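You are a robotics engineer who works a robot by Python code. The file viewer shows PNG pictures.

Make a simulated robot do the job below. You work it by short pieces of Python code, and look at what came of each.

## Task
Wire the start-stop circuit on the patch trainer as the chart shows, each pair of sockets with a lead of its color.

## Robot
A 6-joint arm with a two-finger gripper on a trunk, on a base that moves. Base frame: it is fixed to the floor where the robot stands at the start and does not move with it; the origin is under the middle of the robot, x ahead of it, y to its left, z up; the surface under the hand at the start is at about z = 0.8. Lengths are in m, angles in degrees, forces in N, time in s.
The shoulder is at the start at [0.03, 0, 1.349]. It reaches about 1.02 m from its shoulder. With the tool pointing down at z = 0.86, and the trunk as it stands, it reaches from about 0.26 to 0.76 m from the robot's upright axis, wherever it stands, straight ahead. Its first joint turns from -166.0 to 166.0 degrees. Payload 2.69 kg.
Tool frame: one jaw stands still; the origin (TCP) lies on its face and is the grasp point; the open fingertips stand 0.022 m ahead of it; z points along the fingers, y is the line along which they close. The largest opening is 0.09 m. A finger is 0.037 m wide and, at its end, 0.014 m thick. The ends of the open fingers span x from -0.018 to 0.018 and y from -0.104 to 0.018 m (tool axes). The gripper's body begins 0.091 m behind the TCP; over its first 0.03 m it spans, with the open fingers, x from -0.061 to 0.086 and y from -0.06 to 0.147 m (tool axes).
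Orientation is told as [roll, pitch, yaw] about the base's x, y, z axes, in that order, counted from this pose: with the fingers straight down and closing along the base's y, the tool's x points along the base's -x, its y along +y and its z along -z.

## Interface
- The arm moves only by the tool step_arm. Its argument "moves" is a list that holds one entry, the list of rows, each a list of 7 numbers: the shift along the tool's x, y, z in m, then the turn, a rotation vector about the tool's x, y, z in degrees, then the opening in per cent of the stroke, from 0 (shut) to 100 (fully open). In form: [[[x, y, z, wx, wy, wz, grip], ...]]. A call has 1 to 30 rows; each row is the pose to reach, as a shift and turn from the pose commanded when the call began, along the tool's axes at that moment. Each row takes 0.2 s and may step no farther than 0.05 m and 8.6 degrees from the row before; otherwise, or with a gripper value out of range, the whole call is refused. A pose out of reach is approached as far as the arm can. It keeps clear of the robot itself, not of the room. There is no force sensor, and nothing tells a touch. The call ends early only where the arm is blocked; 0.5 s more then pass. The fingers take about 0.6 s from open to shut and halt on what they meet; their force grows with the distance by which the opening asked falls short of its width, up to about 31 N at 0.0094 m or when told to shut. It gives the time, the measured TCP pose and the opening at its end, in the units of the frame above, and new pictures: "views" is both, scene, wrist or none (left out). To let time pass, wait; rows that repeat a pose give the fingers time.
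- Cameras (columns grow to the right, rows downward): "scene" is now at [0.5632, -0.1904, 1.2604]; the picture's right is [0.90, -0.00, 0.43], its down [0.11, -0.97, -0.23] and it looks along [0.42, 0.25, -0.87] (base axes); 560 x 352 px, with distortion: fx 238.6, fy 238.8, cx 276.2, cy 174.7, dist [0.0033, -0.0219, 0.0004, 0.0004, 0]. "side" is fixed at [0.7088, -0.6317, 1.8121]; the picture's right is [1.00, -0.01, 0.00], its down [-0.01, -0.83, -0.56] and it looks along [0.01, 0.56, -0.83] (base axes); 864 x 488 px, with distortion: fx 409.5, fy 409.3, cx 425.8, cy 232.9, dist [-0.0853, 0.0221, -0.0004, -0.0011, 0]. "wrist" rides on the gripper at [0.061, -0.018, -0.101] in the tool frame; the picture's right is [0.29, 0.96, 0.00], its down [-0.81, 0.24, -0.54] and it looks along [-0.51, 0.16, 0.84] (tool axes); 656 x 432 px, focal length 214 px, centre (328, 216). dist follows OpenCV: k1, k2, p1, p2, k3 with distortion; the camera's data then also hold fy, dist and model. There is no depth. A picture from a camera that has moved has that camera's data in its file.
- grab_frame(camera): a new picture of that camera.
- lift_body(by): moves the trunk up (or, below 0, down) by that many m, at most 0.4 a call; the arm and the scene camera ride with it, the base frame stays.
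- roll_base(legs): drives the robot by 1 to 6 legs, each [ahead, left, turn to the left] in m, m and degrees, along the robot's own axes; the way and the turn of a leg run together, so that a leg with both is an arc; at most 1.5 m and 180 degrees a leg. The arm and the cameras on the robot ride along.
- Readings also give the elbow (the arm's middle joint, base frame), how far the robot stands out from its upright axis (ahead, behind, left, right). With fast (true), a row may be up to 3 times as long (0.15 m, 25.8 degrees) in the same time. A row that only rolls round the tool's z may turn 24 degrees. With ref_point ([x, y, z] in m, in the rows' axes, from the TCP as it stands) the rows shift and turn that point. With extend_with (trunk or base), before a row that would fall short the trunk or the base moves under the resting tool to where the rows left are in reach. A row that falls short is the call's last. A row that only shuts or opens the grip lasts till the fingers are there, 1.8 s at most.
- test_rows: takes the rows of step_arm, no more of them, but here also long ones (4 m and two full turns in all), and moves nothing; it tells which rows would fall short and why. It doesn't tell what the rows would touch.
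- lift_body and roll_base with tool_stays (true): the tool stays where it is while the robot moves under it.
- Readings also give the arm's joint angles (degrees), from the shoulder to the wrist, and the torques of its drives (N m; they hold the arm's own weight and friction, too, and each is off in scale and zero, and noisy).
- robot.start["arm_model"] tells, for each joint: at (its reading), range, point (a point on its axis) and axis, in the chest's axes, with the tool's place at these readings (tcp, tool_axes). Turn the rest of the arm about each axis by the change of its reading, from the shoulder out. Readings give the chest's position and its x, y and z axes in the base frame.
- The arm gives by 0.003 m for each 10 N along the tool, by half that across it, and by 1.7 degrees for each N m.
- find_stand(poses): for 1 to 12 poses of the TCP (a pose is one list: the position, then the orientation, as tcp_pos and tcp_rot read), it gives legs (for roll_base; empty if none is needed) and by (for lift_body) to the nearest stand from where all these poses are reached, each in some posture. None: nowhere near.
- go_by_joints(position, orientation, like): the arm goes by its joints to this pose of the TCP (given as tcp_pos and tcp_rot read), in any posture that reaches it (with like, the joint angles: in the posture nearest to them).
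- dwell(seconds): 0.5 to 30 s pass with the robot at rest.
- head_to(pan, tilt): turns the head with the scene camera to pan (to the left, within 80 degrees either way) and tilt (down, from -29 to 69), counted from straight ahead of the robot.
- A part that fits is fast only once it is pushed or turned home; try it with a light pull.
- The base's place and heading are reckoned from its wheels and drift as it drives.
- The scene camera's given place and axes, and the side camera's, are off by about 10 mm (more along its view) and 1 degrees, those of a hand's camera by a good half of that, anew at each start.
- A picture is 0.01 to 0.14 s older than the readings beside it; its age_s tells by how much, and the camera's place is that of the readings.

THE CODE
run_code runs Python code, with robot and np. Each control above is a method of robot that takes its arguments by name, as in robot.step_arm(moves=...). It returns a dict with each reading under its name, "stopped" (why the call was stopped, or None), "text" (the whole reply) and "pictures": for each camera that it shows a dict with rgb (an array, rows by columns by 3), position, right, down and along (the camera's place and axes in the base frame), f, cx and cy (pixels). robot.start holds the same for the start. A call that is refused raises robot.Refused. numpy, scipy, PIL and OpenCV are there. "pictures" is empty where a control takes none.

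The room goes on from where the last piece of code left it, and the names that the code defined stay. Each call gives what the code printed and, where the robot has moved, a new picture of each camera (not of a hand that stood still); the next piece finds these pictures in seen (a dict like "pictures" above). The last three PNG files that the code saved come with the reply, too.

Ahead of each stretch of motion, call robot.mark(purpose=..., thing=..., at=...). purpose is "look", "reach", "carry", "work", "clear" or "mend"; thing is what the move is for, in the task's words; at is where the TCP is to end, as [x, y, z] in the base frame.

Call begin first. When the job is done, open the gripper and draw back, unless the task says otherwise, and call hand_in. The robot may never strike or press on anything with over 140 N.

Request:
begin()

```text
The code runs in /workdir/runs/start0.
time: 0.0
tcp_pos: [0.5213, -0.3302, 1.1832]
tcp_rot: [0.0, 0.1, 0.0]
opening: 0.0898
joint angles: [33.9, 38.2, 0.0, 93.4, 0.0, 48.2, -34.0]
joint torques: [0.0, -28.41, -0.02, -10.33, 0.43, -0.66, 0.29]
elbow: [0.2654, -0.158, 1.6432]
trunk travel left (down, up): [-0.418, 0.122]
robot x, y, heading: [0.0014, -0.0011, 0.2]
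stands out: [0.597, 0.27, 0.27, 0.438]
chest position: [0.0036, -0.0029, 1.3486]
chest axes: [[1.0, 0.0, -0.003], [0.0, 1.0, 0.0018], [0.003, -0.0018, 1.0]]
head pan, tilt: [-25.6, -14.5]
at 0 s; pictures: scene, wrist, side
```

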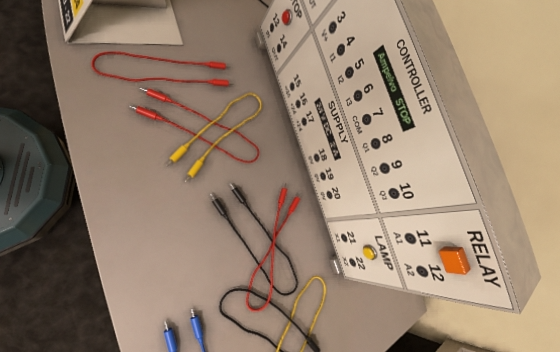

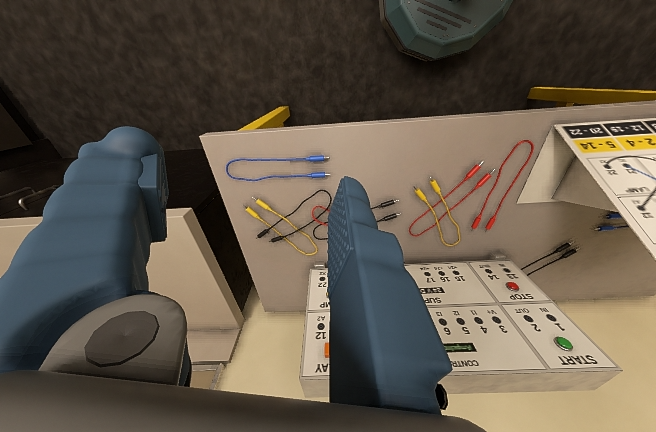

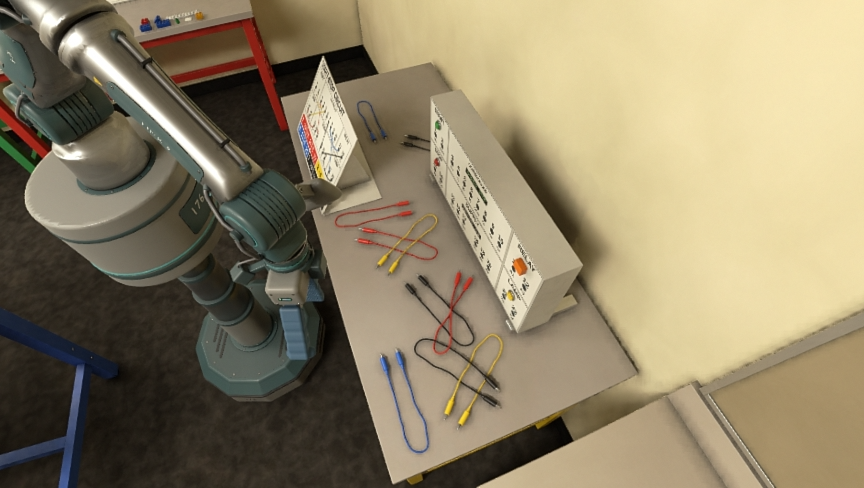

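```python
import json
from PIL import Image
s=robot.start
for k,v in s.items():
    if k=='pictures':
        for c,p in v.items():
            print(c,{a:(b.shape if a=='rgb' else b) for a,b in p.items()})
    else: print(k,v)
def save(p,name,box=None,sc=2):
    im=Image.fromarray(np.asarray(p['rgb'] if isinstance(p,dict) else p).astype(np.uint8))
    if box: im=im.crop(box)
    im=im.resize((int(im.width*sc),int(im.height*sc)),Image.LANCZOS)
    im.save(name)
P=s['pictures']
save(P['side'],'a.png',(250,30,650,488),3)
save(P['wrist'],'b.png',(190,90,656,410),3)
save(P['scene'],'c.png',None,2.5)
```

```text
stopped None
text time: 0.0
tcp_pos: [0.5213, -0.3302, 1.1832]
tcp_rot: [0.0, 0.1, 0.0]
opening: 0.0898
joint angles: [33.9, 38.2, 0.0, 93.4, 0.0, 48.2, -34.0]
joint torques: [0.0, -28.41, -0.02, -10.33, 0.43, -0.66, 0.29]
elbow: [0.2654, -0.158, 1.6432]
trunk travel left (down, up): [-0.418, 0.122]
robot x, y, heading: [0.0014, -0.0011, 0.2]
stands out: [0.597, 0.27, 0.27, 0.438]
chest position: [0.0036, -0.0029, 1.3486]
chest axes: [[1.0, 0.0, -0.003], [0.0, 1.0, 0.0018], [0.003, -0.0018, 1.0]]
head pan, tilt: [-25.6, -14.5]
time 0.0
tcp_pos [0.5213, -0.3302, 1.1832]
tcp_rot [0.0, 0.1, 0.0]
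opening 0.0898
joint angles [33.9, 38.2, 0.0, 93.4, 0.0, 48.2, -34.0]
joint torques [0.0, -28.41, -0.02, -10.33, 0.43, -0.66, 0.29]
elbow [0.2654, -0.158, 1.6432]
trunk travel left (down, up) [-0.418, 0.122]
robot x, y, heading [0.0014, -0.0011, 0.2]
stands out [0.597, 0.27, 0.27, 0.438]
chest position [0.0036, -0.0029, 1.3486]
chest axes [[1.0, 0.0, -0.003], [0.0, 1.0, 0.0018], [0.003, -0.0018, 1.0]]
head pan, tilt [-25.6, -14.5]
scene {'position': array([ 0.5632, -0.1904,  1.2604]), 'right': array([ 9.025e-01, -4.000e-04,  4.307e-01]), 'down': array([ 0.1077, -0.968 , -0.2265]), 'along': array([ 0.417 ,  0.2508, -0.8736]), 'f': 238.6, 'cx': 276.2, 'cy': 174.7, 'fy': 238.8, 'dist': array([ 0.0033, -0.0219,  0.0004,  0.0004,  0.    ]), 'model': 'radial', 'age_s': 0.05, 'rgb': (352, 560, 3)}
wrist {'position': array([ 0.4609, -0.3485,  1.2851]), 'right': array([-0.288 ,  0.9576,  0.0023]), 'down': array([0.8096, 0.2421, 0.5347]), 'along': array([ 0.5115,  0.1559, -0.845 ]), 'f': 214.1, 'cx': 328.0, 'cy': 216.0, 'age_s': 0.044, 'rgb': (432, 656, 3)}
side {'position': array([ 0.7088, -0.6317,  1.8121]), 'right': array([ 0.9999, -0.0146,  0.    ]), 'down': array([-0.0121, -0.8275, -0.5613]), 'along': array([ 0.0082,  0.5612, -0.8276]), 'f': 409.5, 'cx': 425.8, 'cy': 232.9, 'fy': 409.3, 'dist': array([-0.0853,  0.0221, -0.0004, -0.0011,  0.    ]), 'model': 'radial', 'age_s': 0.039, 'rgb': (488, 864, 3)}
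arm_model {'at': [33.95, 38.24, 0.0, 93.4, 0.03, 48.24, -33.97], 'range': [[-164.0, 164.0], [-84.0, 118.0], [0.0, 0.0], [2.0, 147.0], [-164.0, 164.0], [-115.0, 115.0], [-172.0, 172.0]], 'point': [[0.0265, 0.0021, -0.1724], [0.026, 0.0024, 0.0008], [0.0882, -0.0395, 0.0966], [0.2591, -0.1546, 0.2958], [0.3553, -0.2194, 0.2462], [0.5137, -0.326, 0.0777], [0.514, -0.3262, 0.0077]], 'axis': [[0.003, -0.0018, -1.0], [0.5585, 0.8295, 0.0002], [0.0, 0.0, 0.0], [0.5585, 0.8295, 0.0002], [0.622, -0.4186, -0.6618], [0.5588, 0.8293, 0.0006], [0.005, -0.0027, -1.0]], 'slides': [False, False, False, False, False, False, False], 'tcp': [0.5149, -0.3266, -0.1603], 'tool_axes': [[-1.0, 0.0, -0.005], [0.0, 1.0, -0.0027], [0.005, -0.0027, -1.0]]}
at 0 s; pictures: a.png, b.png, c.png
```

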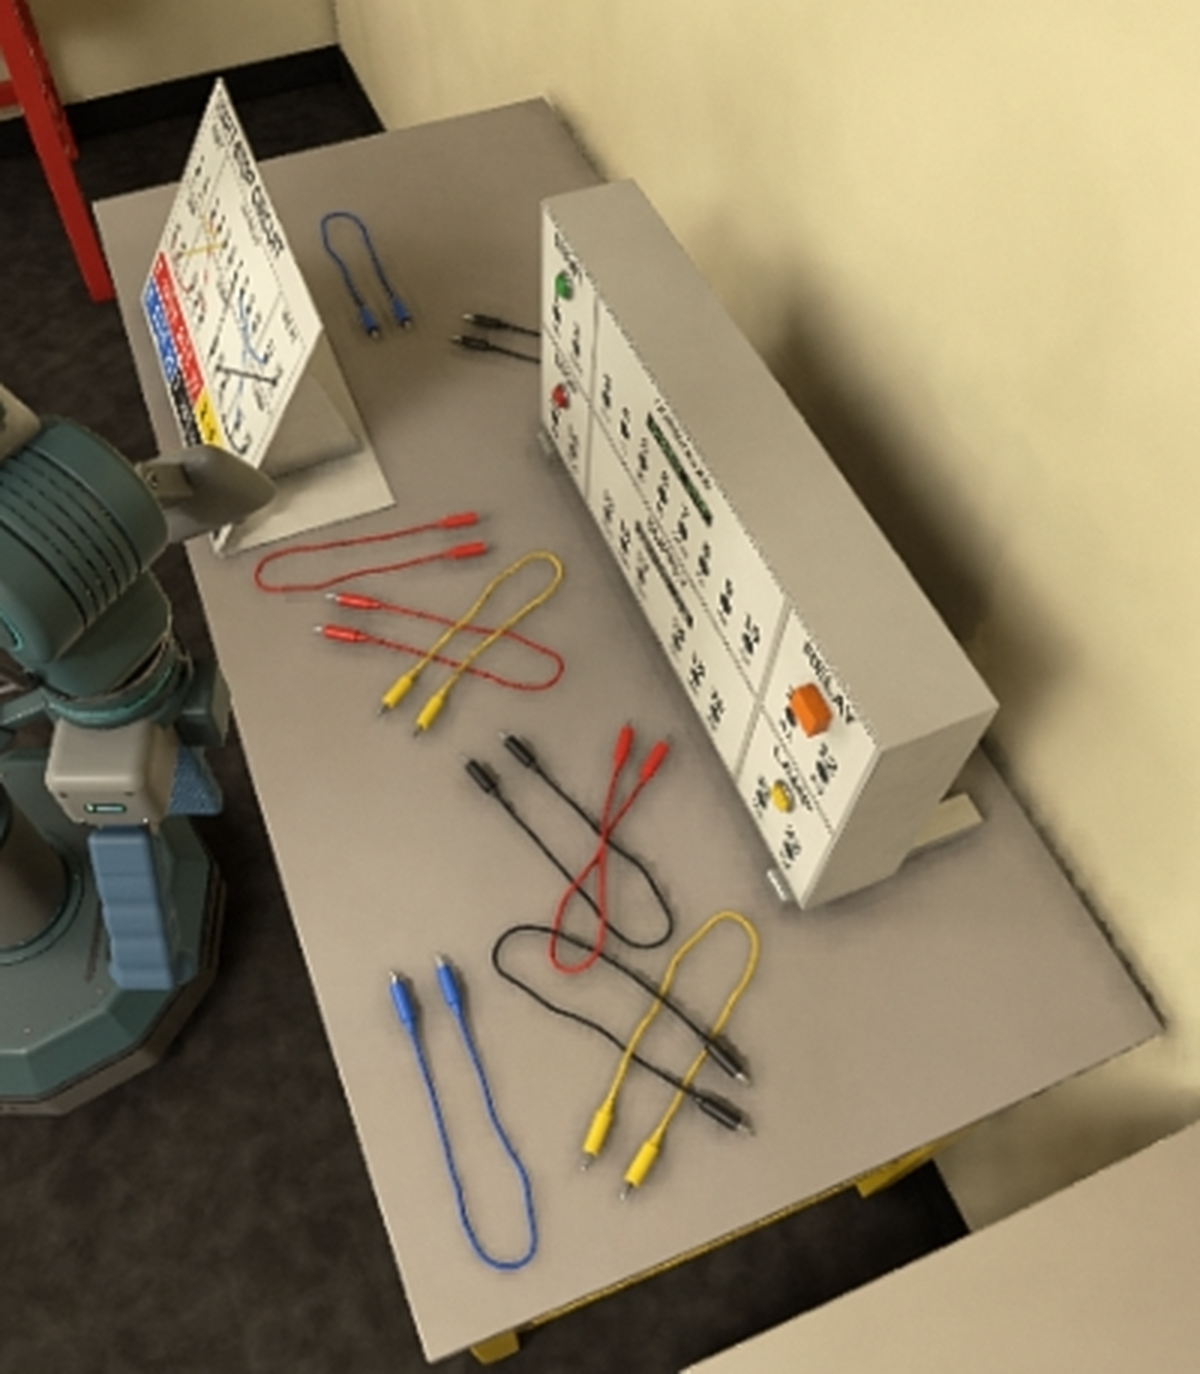

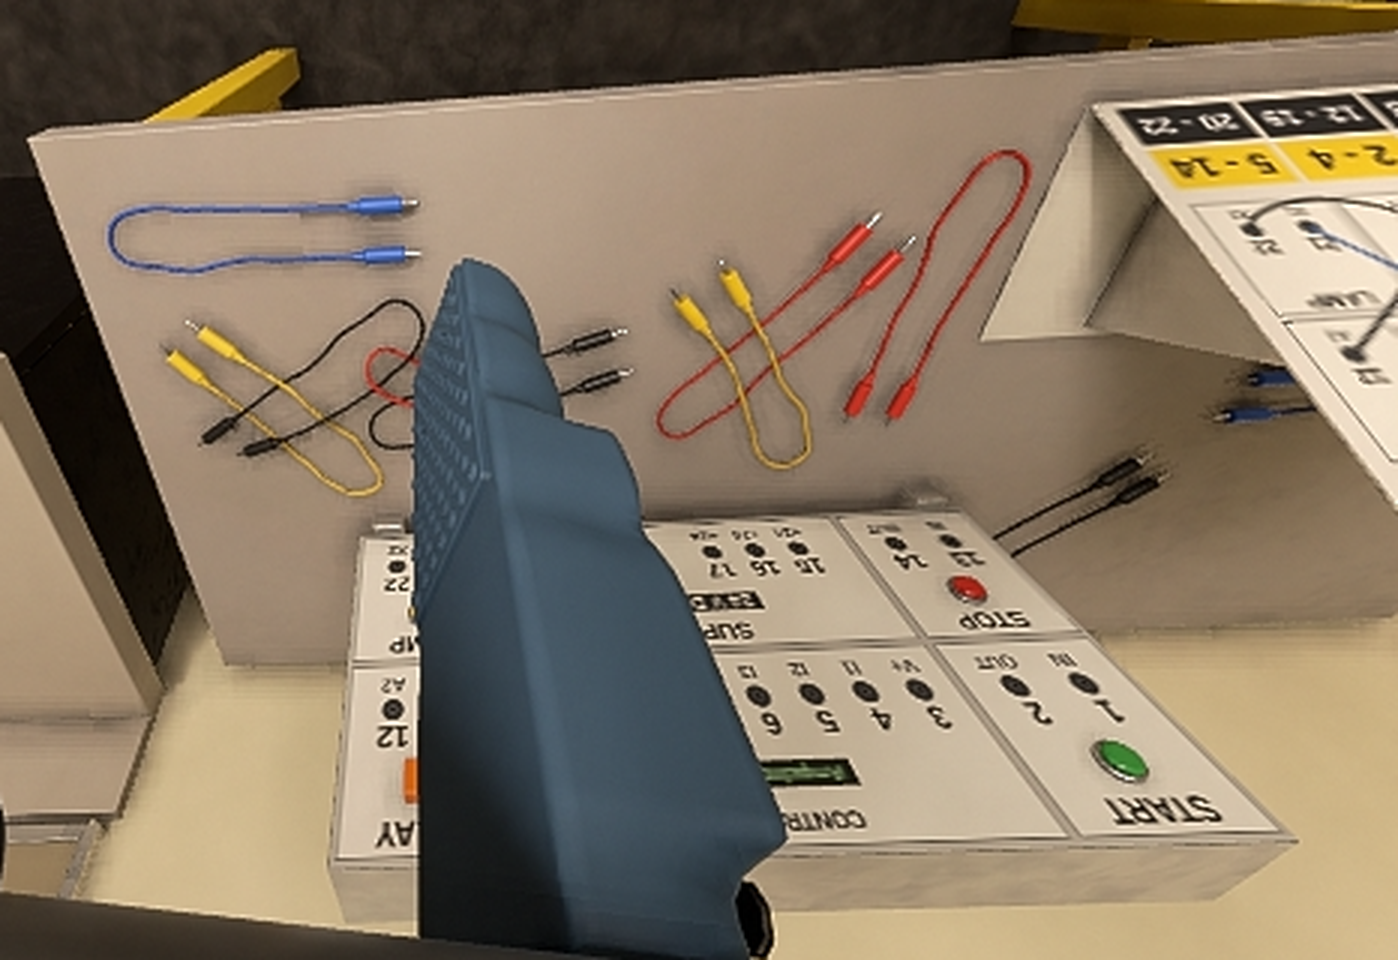

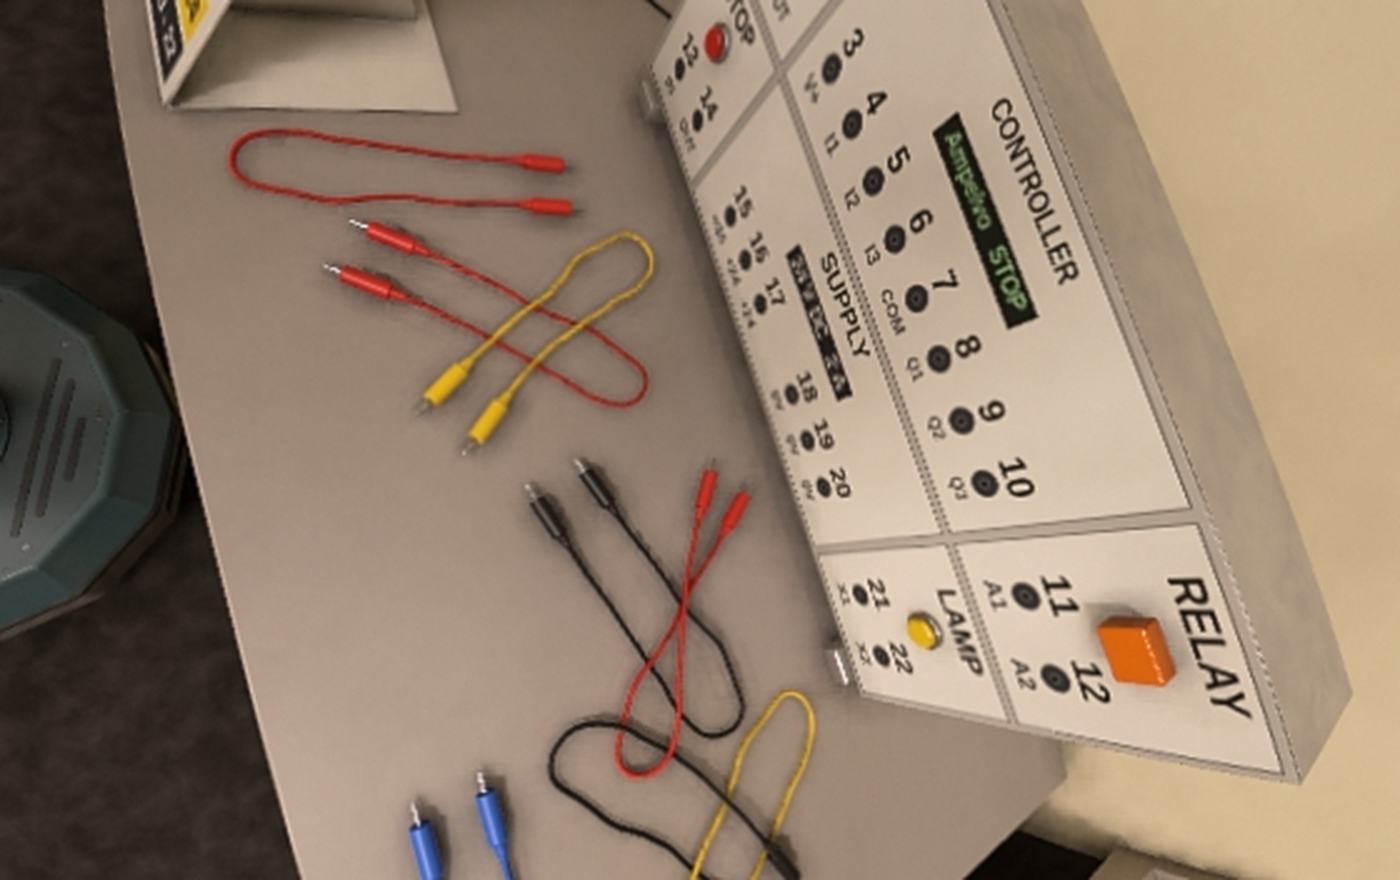

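```python
import cv2
from scipy.spatial.transform import Rotation as Rot
from scipy.optimize import least_squares
np.set_printoptions(precision=4,suppress=True,linewidth=160)
def K(p): return np.array([[p['f'],0,p['cx']],[0,p.get('fy',p['f']),p['cy']],[0,0,1.]])
def D(p): return np.array(p.get('dist',np.zeros(5)),float)
def Rc(p): return np.array([p['right'],p['down'],p['along']]).T
def ray(p,uv):
    x=cv2.undistortPoints(np.array(uv,float).reshape(-1,1,2),K(p),D(p)).reshape(-1,2)
    d=np.c_[x,np.ones(len(x))]@Rc(p).T
    d/=np.linalg.norm(d,axis=1)[:,None]
    return d if np.ndim(uv)>1 else d[0]
def proj(p,X):
    X=np.asarray(X,float); Xc=(X.reshape(-1,3)-p['position'])@Rc(p)
    u=cv2.projectPoints(Xc,np.zeros(3),np.zeros(3),K(p),D(p))[0].reshape(-1,2)
    return u if X.ndim>1 else u[0]
def tri(obs):
    A=np.zeros((3,3));b=np.zeros(3)
    for p,uv in obs:
        d=ray(p,uv);M=np.eye(3)-np.outer(d,d);A+=M;b+=M@p['position']
    X=np.linalg.solve(A,b)
    return X,[np.round(np.linalg.norm(proj(p,X)-uv),1) for p,uv in obs]
def onz(p,uv,z):
    d=ray(p,uv);return p['position']+d*(z-p['position'][2])/d[2]
fs=lambda x,y:np.array([(x+.5)/2.5-.5,(y+.5)/2.5-.5])
fw=lambda x,y:np.array([190+(x+.5)/3-.5,90+(y+.5)/3-.5])
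fd=lambda x,y:np.array([250+(x+.5)/3-.5,30+(y+.5)/3-.5])
S0={3:(832,68),4:(852,123),5:(873,181),6:(894,239),7:(917,298),8:(939,358),9:(961,420),10:(985,483),11:(1025,596),12:(1055,678),13:(679,69),14:(697,120),15:(730,215),16:(745,259),17:(761,304),18:(791,394),19:(807,440),20:(824,487),21:(860,594),22:(881,656)}
W0={1:(1083,683),2:(1014,686),3:(919,690),4:(865,691),5:(812,693),6:(758,696),12:(393,709),13:(950,541),14:(896,544),15:(798,548),16:(755,550),17:(711,552),22:(396,567)}
D0={3:(607,397),4:(624,431),5:(643,463),6:(662,497),7:(682,532),8:(703,568),9:(725,605),10:(748,644),12:(822,775),22:(789,857)}
for k in range(1,23):
    o=[]
    if k in S0:o.append((P['scene'],fs(*S0[k])))
    if k in W0:o.append((P['wrist'],fw(*W0[k])))
    if k in D0:o.append((P['side'],fd(*D0[k])))
    if len(o)>1: print(k,*tri(o))
print('plugs')
for a,b,c in [((391,237),(850,243),(357,601)),((365,280),(880,268),(342,634)),((446,384),(736,287),(398,691)),((490,420),(690,312),(430,712))]:
    print(tri([(P['scene'],fs(*a)),(P['side'],fd(*c))]), tri([(P['wrist'],fw(*b)),(P['side'],fd(*c))]))
for n,uv in dict(c1=(428,1360),c2=(1165,1033),c3=(545,97),c4=(95,203),cb1=(215,553),cb2=(395,503)).items(): print(n,onz(P['side'],fd(*uv),0.8))
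print(tri([(P['wrist'],fw(30,138)),(P['side'],fd(428,1360))]))
print(tri([(P['wrist'],fw(982,339)),(P['side'],fd(395,503)),(P['scene'],fs(457,111))]))
```

```text
3 [0.7915 0.1522 1.0018] [np.float64(2.7), np.float64(1.2), np.float64(0.7)]
4 [0.8042 0.1118 1.002 ] [np.float64(2.8), np.float64(0.8), np.float64(1.1)]
5 [0.8186 0.0737 1.0016] [np.float64(1.9), np.float64(0.9), np.float64(0.9)]
6 [0.8321 0.0342 1.0026] [np.float64(1.5), np.float64(0.9), np.float64(0.8)]
7 [ 0.8455 -0.0077  1.0064] [np.float64(0.8), np.float64(0.5)]
8 [ 0.8594 -0.0462  1.0069] [np.float64(0.3), np.float64(0.2)]
9 [ 0.873  -0.0847  1.0075] [np.float64(0.4), np.float64(0.3)]
10 [ 0.8865 -0.1236  1.0092] [np.float64(0.9), np.float64(0.6)]
12 [ 0.9261 -0.2341  1.0067] [np.float64(5.3), np.float64(3.8), np.float64(1.5)]
13 [0.744  0.2635 0.8607] [np.float64(1.9), np.float64(1.7)]
14 [0.7617 0.2161 0.8609] [np.float64(1.4), np.float64(1.3)]
15 [0.7936 0.1303 0.8602] [np.float64(0.8), np.float64(0.6)]
16 [0.8047 0.0882 0.8643] [np.float64(0.4), np.float64(0.3)]
17 [0.8175 0.0477 0.8666] [np.float64(0.1), np.float64(0.1)]
22 [ 0.928  -0.2349  0.8605] [np.float64(3.2), np.float64(3.0), np.float64(1.5)]
plugs
(array([0.5264, 0.134 , 0.6975]), [np.float64(2.7), np.float64(1.9)]) (array([0.5417, 0.0952, 0.74  ]), [np.float64(5.2), np.float64(3.7)])
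(array([0.5174, 0.0651, 0.7383]), [np.float64(4.1), np.float64(2.5)]) (array([0.539 , 0.0015, 0.862 ]), [np.float64(7.4), np.float64(4.5)])
(array([ 0.5855, -0.0293,  0.7798]), [np.float64(3.4), np.float64(2.2)]) (array([ 0.5929, -0.0361,  0.802 ]), [np.float64(0.9), np.float64(0.7)])
(array([ 0.6189, -0.0562,  0.7856]), [np.float64(2.8), np.float64(1.9)]) (array([ 0.6242, -0.0593,  0.8008]), [np.float64(0.7), np.float64(0.5)])
c1 [ 0.6374 -0.5972  0.8   ]
c2 [ 1.2408 -0.3774  0.8   ]
c3 [0.7555 0.9322 0.8   ]
c4 [0.1589 0.7091 0.8   ]
cb1 [0.3962 0.1301 0.8   ]
cb2 [0.5796 0.1933 0.8   ]
(array([ 0.6395, -0.5941,  0.7852]), [np.float64(2.1), np.float64(1.9)])
(array([0.573 , 0.2001, 0.7971]), [np.float64(1.3), np.float64(2.1), np.float64(5.1)])
at 0 s; pictures: none, as the robot has not moved
```

```python
save(P['side'],'a.png',(190,150,370,380),6)
save(P['side'],'b.png',(280,45,400,215),7)
save(P['wrist'],'c.png',None,2.2)
```

```text
at 0 s; pictures: a.png, b.png, c.png
```

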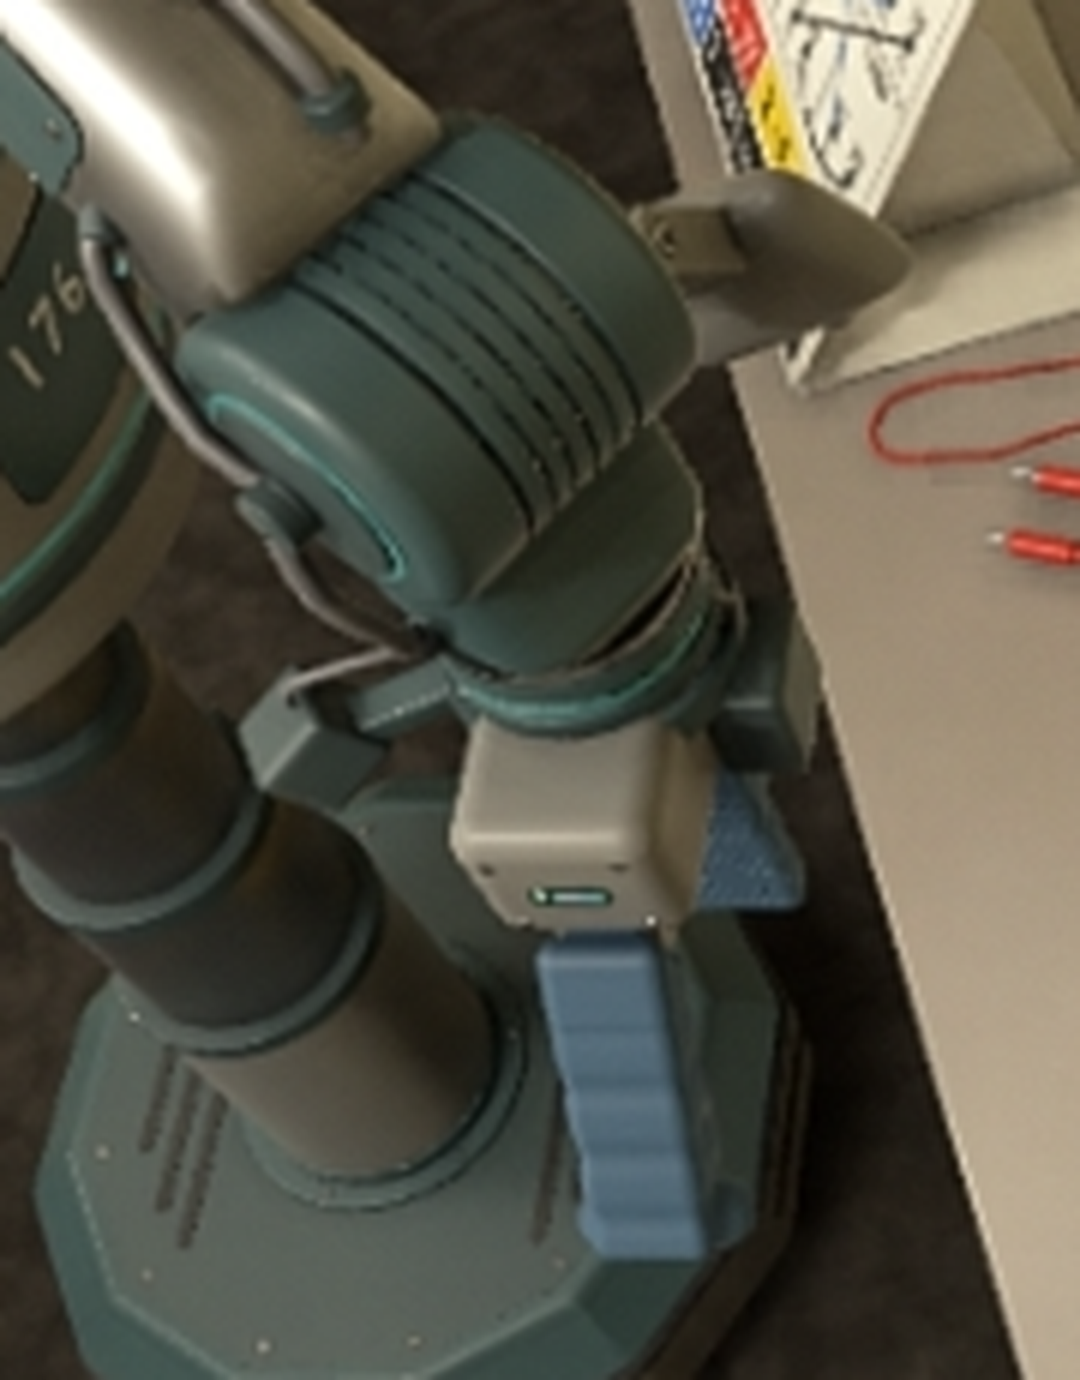

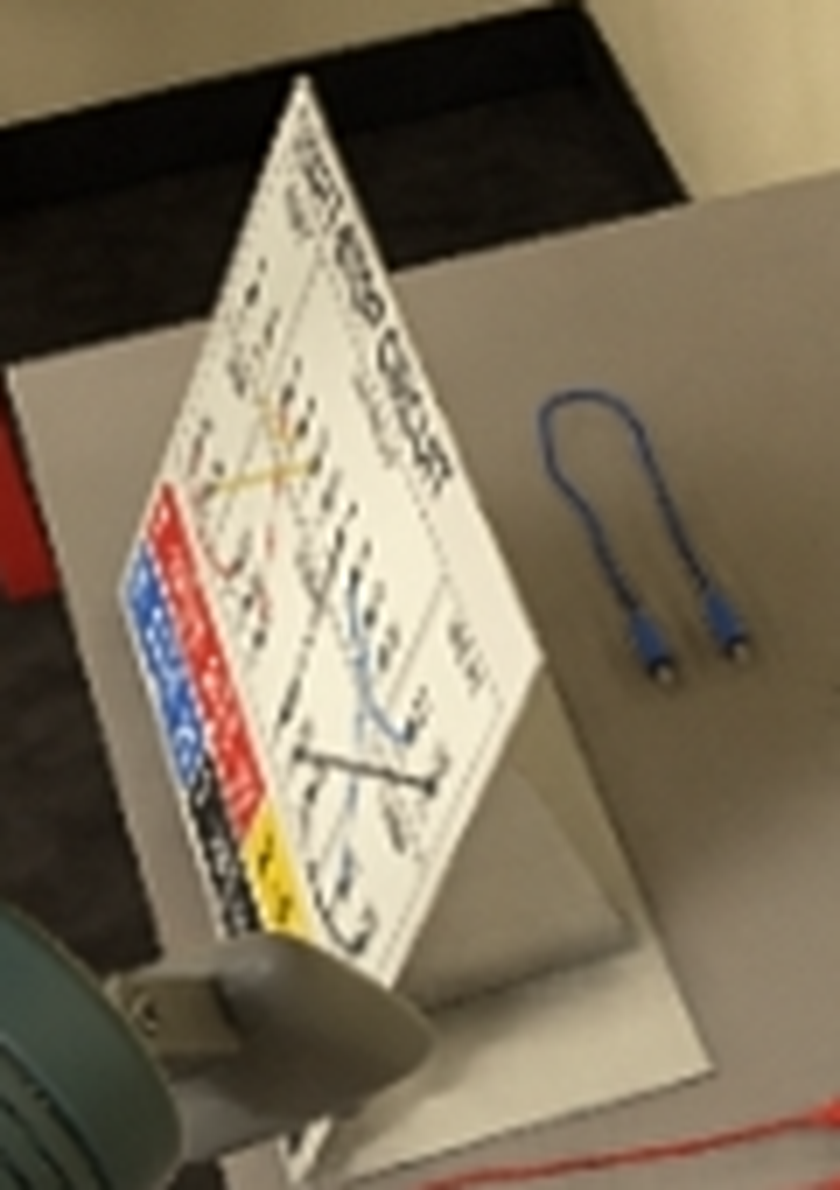

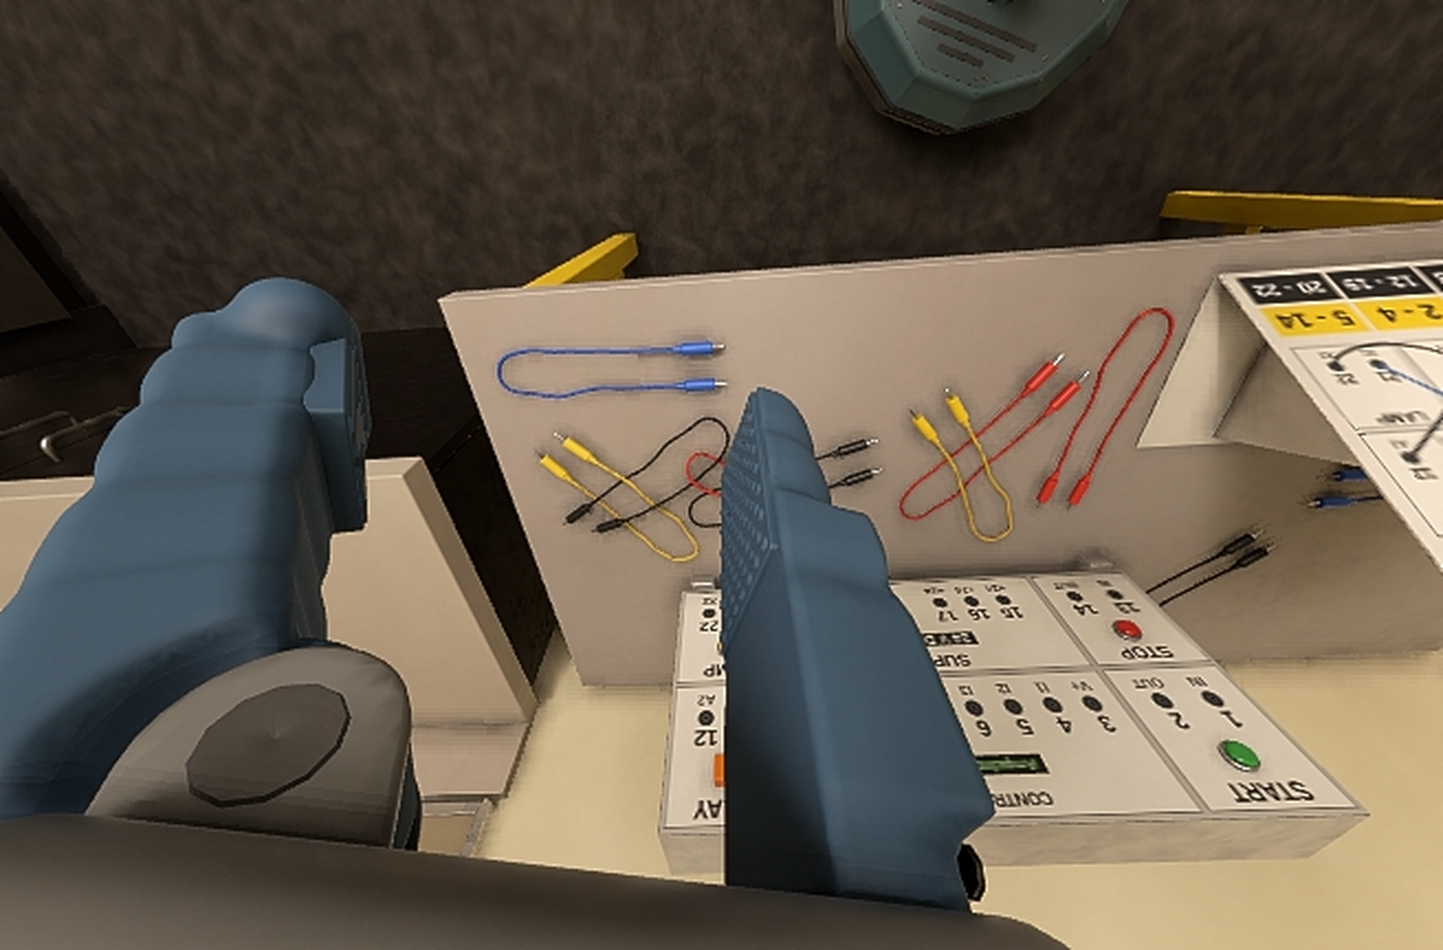

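```python
from PIL import ImageDraw
PSI=np.radians(19.0)
def frame(psi):
    return np.array([np.cos(psi),np.sin(psi),0]),np.array([-np.sin(psi),np.cos(psi),0])
U,V=frame(PSI); Z=np.array([0,0,1.])
def uvz(X): X=np.asarray(X); return np.stack([X@U,X@V,X[...,2]],-1)
def xyz(u,v,z): return u*U+v*V+z*Z
def ortho(p,z,ur=(0.36,0.95),vr=(-0.82,0.62),res=0.001,grid=0.05):
    us=np.arange(ur[1],ur[0],-res);vs=np.arange(vr[1],vr[0],-res)
    VV,UU=np.meshgrid(vs,us)
    X=UU[...,None]*U+VV[...,None]*V+z*Z
    Xc=(X.reshape(-1,3)-p['position'])@Rc(p)
    x=Xc[:,0]/Xc[:,2];y=Xc[:,1]/Xc[:,2];r2=x*x+y*y;d=D(p);k=K(p)
    f=1+d[0]*r2+d[1]*r2*r2
    xd=x*f+2*d[2]*x*y+d[3]*(r2+2*x*x);yd=y*f+d[2]*(r2+2*y*y)+2*d[3]*x*y
    mx=k[0,0]*xd+k[0,2];my=k[1,1]*yd+k[1,2]
    bad=(Xc[:,2]<0.01)|(r2>3.5);mx[bad]=-10
    im=cv2.remap(np.asarray(p['rgb']).astype(np.uint8),mx.reshape(UU.shape).astype(np.float32),my.reshape(UU.shape).astype(np.float32),cv2.INTER_CUBIC)
    im=Image.fromarray(im);dr=ImageDraw.Draw(im,'RGBA')
    if grid:
        for u in np.arange(np.ceil(ur[0]/grid)*grid,ur[1],grid):
            y=(ur[1]-u)/res;dr.line([(0,y),(im.width,y)],fill=(0,255,255,60));dr.text((2,y),'%.2f'%u,fill=(0,255,255,255))
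        for v in np.arange(np.ceil(vr[0]/grid)*grid,vr[1],grid):
            x=(vr[1]-v)/res;dr.line([(x,0),(x,im.height)],fill=(0,255,255,60));dr.text((x,2),'%.2f'%v,fill=(0,255,255,255))
    return im
ortho(P['side'],0.8).save('a.png');ortho(P['wrist'],0.8).save('b.png');ortho(P['scene'],0.8).save('c.png')
```

```text
at 0 s; pictures: a.png, b.png, c.png
```

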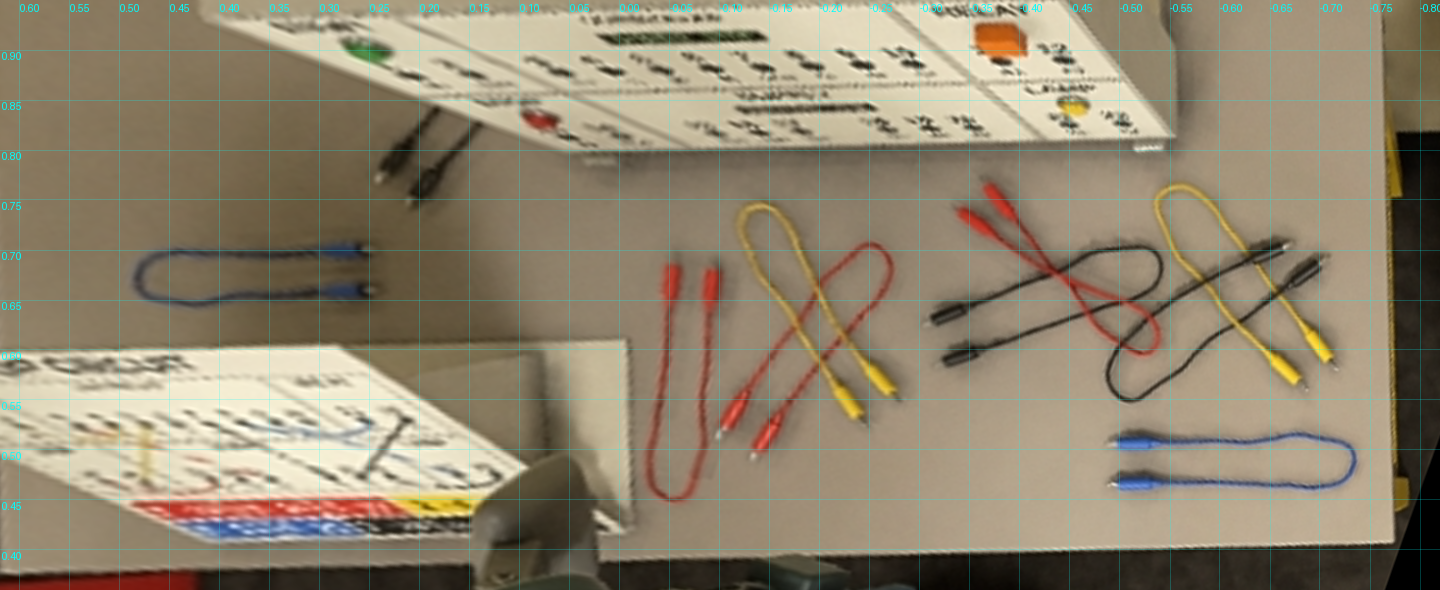

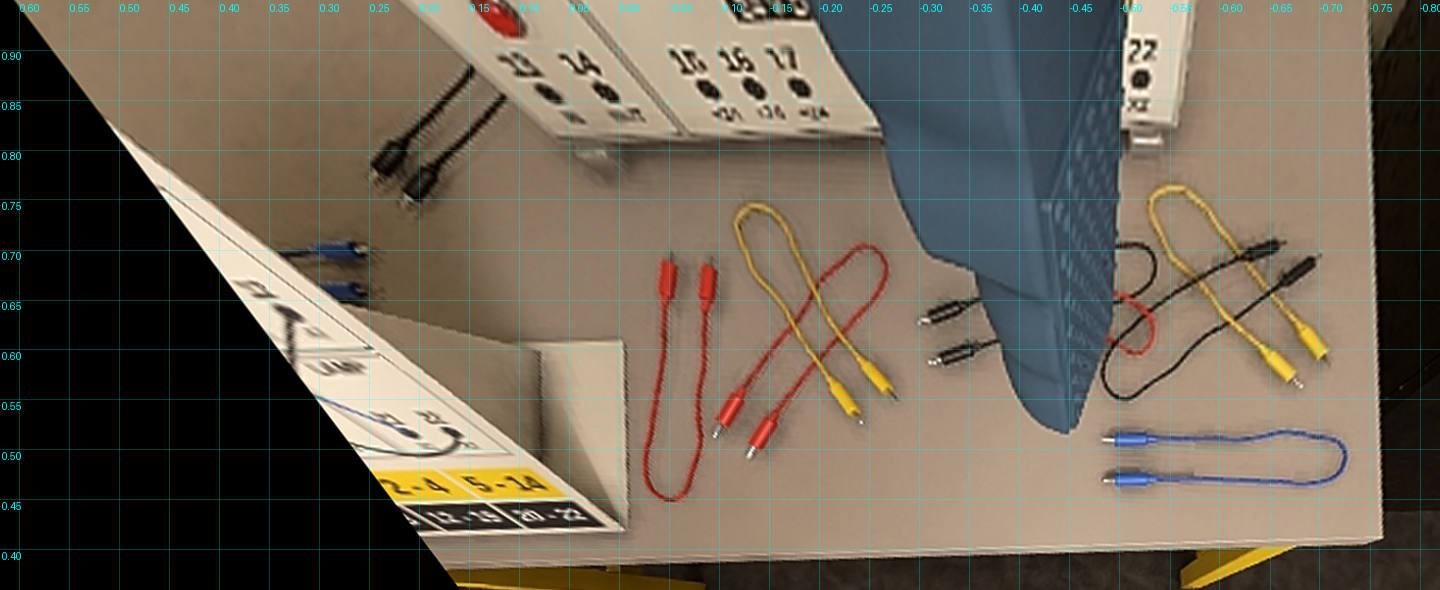

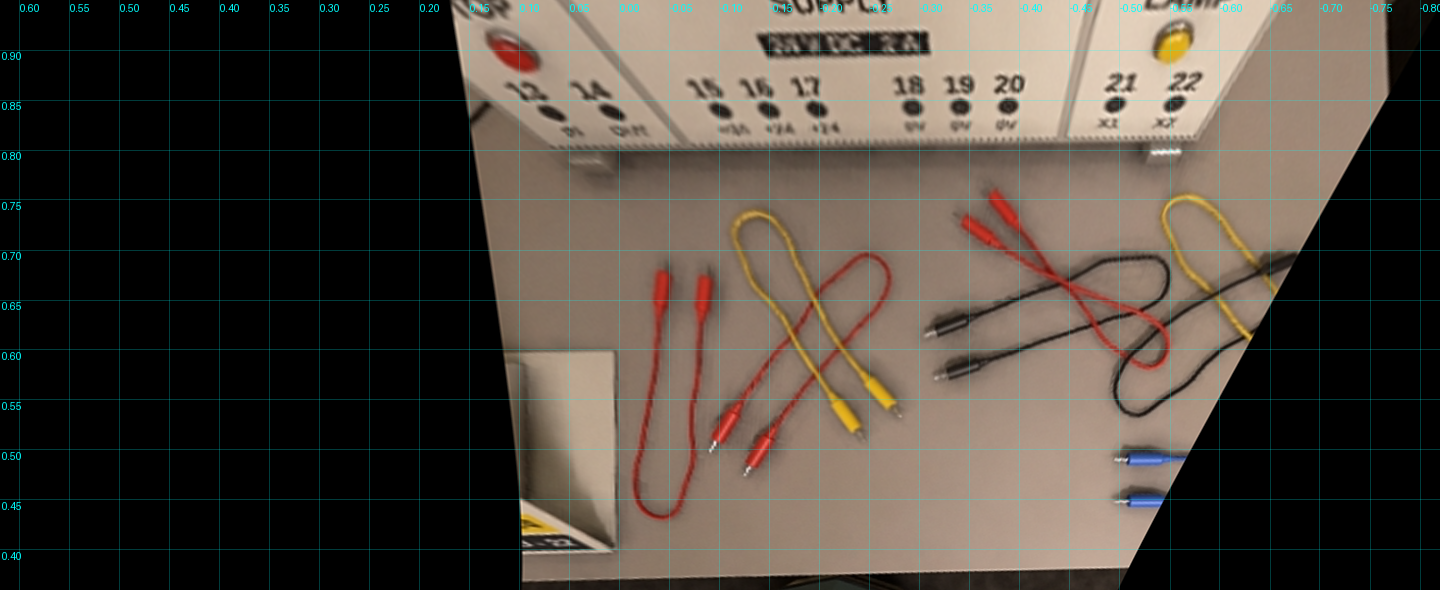

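```python
PSI=np.radians(20.2);U,V=frame(PSI)
def onplane(p,uv,n,c):
    d=ray(p,uv);return p['position']+d*(c-p['position']@n)/(d@n)
f7=lambda x,y:np.array([280+(x+.5)/7-.5,45+(y+.5)/7-.5])
sd=P['side']
br=onz(sd,fd(215,553),0.803); bl=onz(sd,f7(118,600),0.805); bb=onz(sd,fd(395,503),0.803)
print('chart base',uvz(br),uvz(bl),uvz(bb))
tr=onplane(sd,f7(545,660),V,br@V);print('top right',uvz(tr))
tl=onplane(sd,f7(302,75),V,bl@V);print('top left',uvz(tl))
for n,uv in dict(tl=(541,202),tr=(877,748),br=(803,907),bl=(541,440)).items(): print('panel',n,uvz(onplane(sd,fd(*uv),U,0.797)))
print('panel tl',uvz(tri([(sd,fd(541,202)),(P['wrist'],fw(1297,841))])[0]))
print('panel tr',uvz(tri([(sd,fd(877,748)),(P['wrist'],fw(330,866)),(P['scene'],fs(1300,783))])[0]))
print('panel back tr',uvz(tri([(sd,fd(998,707)),(P['scene'],fs(1353,692))])[0]))
for k in range(1,23):
    o=[]
    if k in S0:o.append((P['scene'],fs(*S0[k])))
    if k in W0:o.append((P['wrist'],fw(*W0[k])))
    if k in D0:o.append((P['side'],fd(*D0[k])))
    print(k,[uvz(onplane(p,uv,U,0.797))[1:] for p,uv in o])
for n,uv in dict(c1=(428,1360),c2=(1165,1033),c3=(545,97),c4=(95,203)).items(): print(n,uvz(onz(sd,fd(*uv),0.8)))
```

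```text
chart base [ 0.4169 -0.0172  0.803 ] [0.4153 0.3895 0.805 ] [ 0.6102 -0.0212  0.803 ]
top right [ 0.5691 -0.0172  1.0614]
top left [0.5669 0.3895 1.0702]
panel tl [0.797  0.0394 1.092 ]
panel tr [ 0.797  -0.5695  1.095 ]
panel br [ 0.797  -0.5761  0.818 ]
panel bl [0.797  0.0324 0.7716]
panel tl [0.7899 0.0221 1.1065]
panel tr [ 0.7843 -0.5757  1.1134]
panel back tr [ 0.8751 -0.5822  1.1177]
1 [array([-0.0077,  0.9981])]
2 [array([-0.0589,  0.9985])]
3 [array([-0.1276,  1.0042]), array([-0.1298,  0.9989]), array([-0.1277,  0.9959])]
4 [array([-0.1692,  1.0034]), array([-0.1697,  0.9981]), array([-0.1673,  0.9906])]
5 [array([-0.2121,  1.0027]), array([-0.2097,  0.9981]), array([-0.2088,  0.9917])]
6 [array([-0.2543,  1.0021]), array([-0.2509,  0.9989]), array([-0.2492,  0.9905])]
7 [array([-0.297 ,  1.0027]), array([-0.2899,  0.9903])]
8 [array([-0.3391,  1.0024]), array([-0.3308,  0.991 ])]
9 [array([-0.3816,  1.0015]), array([-0.3717,  0.9924])]
10 [array([-0.4243,  1.0018]), array([-0.4127,  0.9936])]
11 [array([-0.4988,  1.0004])]
12 [array([-0.5517,  1.0004]), array([-0.5321,  0.9986]), array([-0.5359,  0.9927])]
13 [array([0.0044, 0.8501]), array([-0.0069,  0.8542])]
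14 [array([-0.0489,  0.8503]), array([-0.0575,  0.855 ])]
15 [array([-0.1447,  0.85  ]), array([-0.1488,  0.8547])]
16 [array([-0.1878,  0.8496]), array([-0.1893,  0.8549])]
17 [array([-0.2317,  0.85  ]), array([-0.2308,  0.855 ])]
18 [array([-0.3164,  0.8482])]
19 [array([-0.3591,  0.8482])]
20 [array([-0.4023,  0.849 ])]
21 [array([-0.4977,  0.8473])]
22 [array([-0.5518,  0.8466]), array([-0.533 ,  0.8566]), array([-0.5396,  0.8454])]
c1 [ 0.392  -0.7805  0.8   ]
c2 [ 1.0341 -0.7827  0.8   ]
c3 [1.0309 0.614  0.8   ]
c4 [0.394  0.6106 0.8   ]
at 0 s; pictures: none, as the robot has not moved
```

```python
lib=r'''
import numpy as np, cv2, time, pickle
from scipy.spatial.transform import Rotation as Rot, Slerp
from scipy.interpolate import CubicSpline, PchipInterpolator
R0=np.diag([-1.,1,-1])
def rpy2R(r): return Rot.from_euler('xyz',r,degrees=True).as_matrix()@R0
def R2rpy(R): return Rot.from_matrix(R@R0).as_euler('xyz',degrees=True)
def rv(a,deg): a=np.asarray(a,float); return Rot.from_rotvec(a/np.linalg.norm(a)*np.radians(deg)).as_matrix()
def dirv(deg): return np.cos(np.radians(deg))*U+np.sin(np.radians(deg))*V
def toolR(deg,th,lean=0):
    "plug direction deg (from +U), tilt th from vertical, lean (+ = hand to the right) about the plug axis"
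    d=dirv(deg);t=np.radians(th)
    z=np.sin(t)*d-np.cos(t)*Z;x=-np.cos(t)*d-np.sin(t)*Z
    return rv(d,lean)@np.array([x,np.cross(z,x),z]).T
AM=robot.start['arm_model'];JI=[0,1,3,4,5,6]
AX=np.array([AM['axis'][i] for i in JI]);AX/=np.linalg.norm(AX,axis=1)[:,None]
PT=np.array([AM['point'][i] for i in JI]);Q0=np.array([AM['at'][i] for i in JI]);RNG=np.array([AM['range'][i] for i in JI])
TA=Rot.from_matrix(np.array(AM['tool_axes']).T).as_matrix();TP=np.array(AM['tcp'])
def fk(q,ch):
    R=ch[1].copy();t=ch[0].copy();pts=[];axs=[]
    for i in range(6):
        pts.append(R@PT[i]+t);axs.append(R@AX[i])
        Ri=cv2.Rodrigues(AX[i]*np.radians(q[i]-Q0[i]))[0]
        t=t+R@(PT[i]-Ri@PT[i]);R=R@Ri
    return R@TP+t,R@TA,np.array(pts),np.array(axs)
def ik(p,R,q,ch,it=60):
    q=np.array(q,float)
    for k in range(it):
        t,Rt,pts,axs=fk(q,ch)
        e=np.r_[p-t,0.3*cv2.Rodrigues(R@Rt.T)[0].ravel()]
        if np.linalg.norm(e)<1e-4:break
        J=np.r_[np.cross(axs,t-pts).T,0.3*axs.T]
        dq=np.degrees(J.T@np.linalg.solve(J@J.T+2e-5*np.eye(6),e))
        q+=dq/max(1,np.abs(dq).max()/20)
        q[2]=max(q[2],1.)
    return q,np.linalg.norm(e)
def margin(q): return np.minimum(q-RNG[:,0],RNG[:,1]-q)
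class St: pass
st=St()
def upd(r,reset=False):
    st.r=r;st.p=np.array(r['tcp_pos']);st.R=rpy2R(r['tcp_rot']);st.q=np.array(r['joint angles'])[JI]
    st.ch=(np.array(r['chest position']),Rot.from_matrix(np.array(r['chest axes']).T).as_matrix());st.op=r['opening']
    st.tq=np.array(r['joint torques'])[JI]
    if reset: st.cp=st.p.copy();st.cR=st.R.copy()
def path(wps,p0=None,R0_=None,g0=None,vmax=0.042,wmax=8.0,ease=True):
    "wps: list of (p,R,grip). One flowing path through them; returns list of (p,R,g)"
    p0=st.cp if p0 is None else p0;R0_=st.cR if R0_ is None else R0_;g0=st.g if g0 is None else g0
    ps=np.array([p0]+[w[0] for w in wps]);Rs=Rot.from_matrix(np.array([R0_]+[w[1] for w in wps]));gs=np.array([g0]+[w[2] for w in wps],float)
    L=np.maximum(np.maximum(np.linalg.norm(np.diff(ps,axis=0),axis=1)/vmax,np.degrees((Rs[1:]*Rs[:-1].inv()).magnitude())/wmax),0.05)
    s=np.r_[0,np.cumsum(L)];fp=PchipInterpolator(s,uvz(ps));fr=Slerp(s,Rs)
    ss=np.linspace(0,s[-1],600);pp=fp(ss);rr=fr(ss)
    dl=np.maximum(np.maximum(np.linalg.norm(np.diff(pp,axis=0),axis=1)/vmax,np.degrees((rr[1:]*rr[:-1].inv()).magnitude())/wmax),1e-6)
    c=np.r_[0,np.cumsum(dl)];T=c[-1]
    if ease:
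        n=max(1,int(np.ceil(T)))
        while True:
            w=np.minimum(1,np.minimum((np.arange(n)+1)/2.,(n-np.arange(n))/2.5))
            if w.sum()>=T:break
            n+=1
    else: n=max(1,int(np.ceil(T)));w=np.ones(n)
    tt=np.clip(np.interp(np.cumsum(w)/w.sum()*T,c,ss),0,s[-1])
    return [(xyz(*fp(t)),fr(t).as_matrix(),float(np.interp(t,s,gs))) for t in tt]
def torows(pl):
    return [[*map(float,st.cR.T@(p-st.cp)),*map(float,Rot.from_matrix(st.cR.T@R).as_rotvec(degrees=True)),float(np.clip(g,0,100))] for p,R,g in pl]
LOG=[]
def run(pl,views='both'):
    for i in range(0,len(pl),30):
        ch=pl[i:i+30];last=i+30>=len(pl)
        r=robot.step_arm(moves=[torows(ch)],views=views if last else 'none')
        st.cp,st.cR,st.g=ch[-1][0].copy(),ch[-1][1].copy(),ch[-1][2]
        upd(r)
        if r['stopped'] or np.linalg.norm(st.p-st.cp)>0.015:
            print('STOPPED/short',r['stopped'],r['text']);upd(r,True);return False
    if r['pictures']: keep(r['pictures'])
    return True
def keep(pics):
    st.pics=pics;LOG.append(dict(p=st.p.copy(),R=st.R.copy(),cp=st.cp.copy(),cR=st.cR.copy(),q=st.q.copy(),op=st.op,pics=pics,base=st.r['robot x, y, heading'],head=st.r['head pan, tilt']))
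def show():
    print('t',st.r['time'],'tcp uvz',uvz(st.p),'err mm',(uvz(st.p-st.cp)*1000).round(1),'deg',Rot.from_matrix(st.R@st.cR.T).as_rotvec(degrees=True).round(2),'op',st.op,'q',st.q,'tq',st.tq,'log',len(LOG)-1)
'''
open('lib1.py','w').write(lib);exec(lib)
upd(robot.start,True);st.g=100;keep(robot.start['pictures'])
print(fk(st.q,st.ch)[0],st.p, uvz(st.p))
pl=path([(xyz(0.37,-0.05,1.16),toolR(0,5),45)])
print(len(pl),robot.test_rows(moves=[torows(pl)])['text'])
q=st.q
for p,R,g in pl[::3]+pl[-1:]:
    q,e=ik(p,R,q,st.ch);print(q.round(0),e)
```

```text
[ 0.5185 -0.329   1.1866] [ 0.5213 -0.3302  1.1832] [ 0.3752 -0.4899  1.1832]
12 every row is in reach
[ 33.  37.  96.   0.  46. -34.] 3.7010857257062183e-07
[ 24.  27. 116.   2.  35. -32.] 2.057184867260002e-07
[ 12.  20. 131.   3.  26. -27.] 6.424705782368669e-07
[ -5.  16. 140.   3.  19. -16.] 1.0316687138351644e-06
[-13.  16. 142.   2.  17.  -9.] 1.4404399859406743e-05
at 0 s; pictures: scene, wrist, side
```

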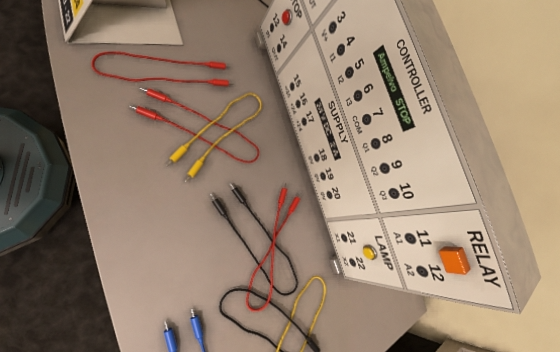

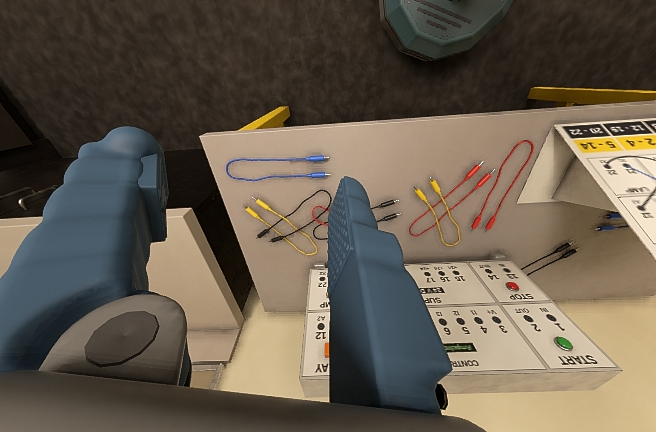

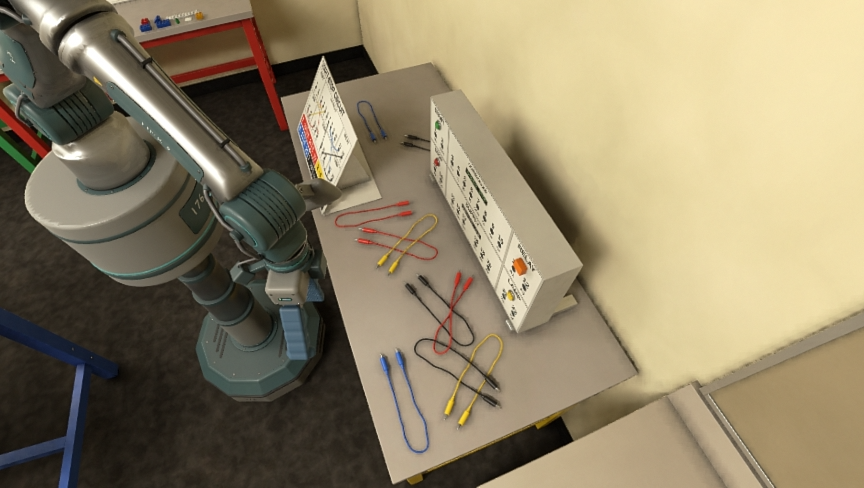

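```python
tgt=xyz(0.385,-0.06,1.16)
robot.mark(purpose='look',thing='chart',at=tgt.tolist())
run(path([(tgt,toolR(0,8),40)]));show()
for c,p in st.pics.items():
    print(c,'in tool',st.R.T@(p['position']-st.p),(st.R.T@Rc(p)).T.round(3).tolist())
save(st.pics['scene'],'a.png',None,2.5);save(st.pics['wrist'],'b.png',None,2.2)
```

```text
t 4.0 tcp uvz [ 0.3859 -0.0613  1.1623] err mm [ 0.9 -1.3  2.3] deg [-0.09 -0.03 -0.11] op 0.0359 q [-11.6  15.5 142.    4.2  14.5 -12.5] tq [ -1.24 -16.24  -6.21  -0.01  -0.81   0.5 ] log 1
scene in tool [-0.0418  0.1413 -0.0762] [[-0.902, -0.0, -0.432], [-0.108, -0.968, 0.225], [-0.418, 0.249, 0.874]]
wrist in tool [ 0.0597 -0.017  -0.1001] [[0.288, 0.958, 0.0], [-0.809, 0.243, -0.536], [-0.513, 0.154, 0.844]]
at 4 s; pictures: scene, wrist, side, a.png, b.png
```

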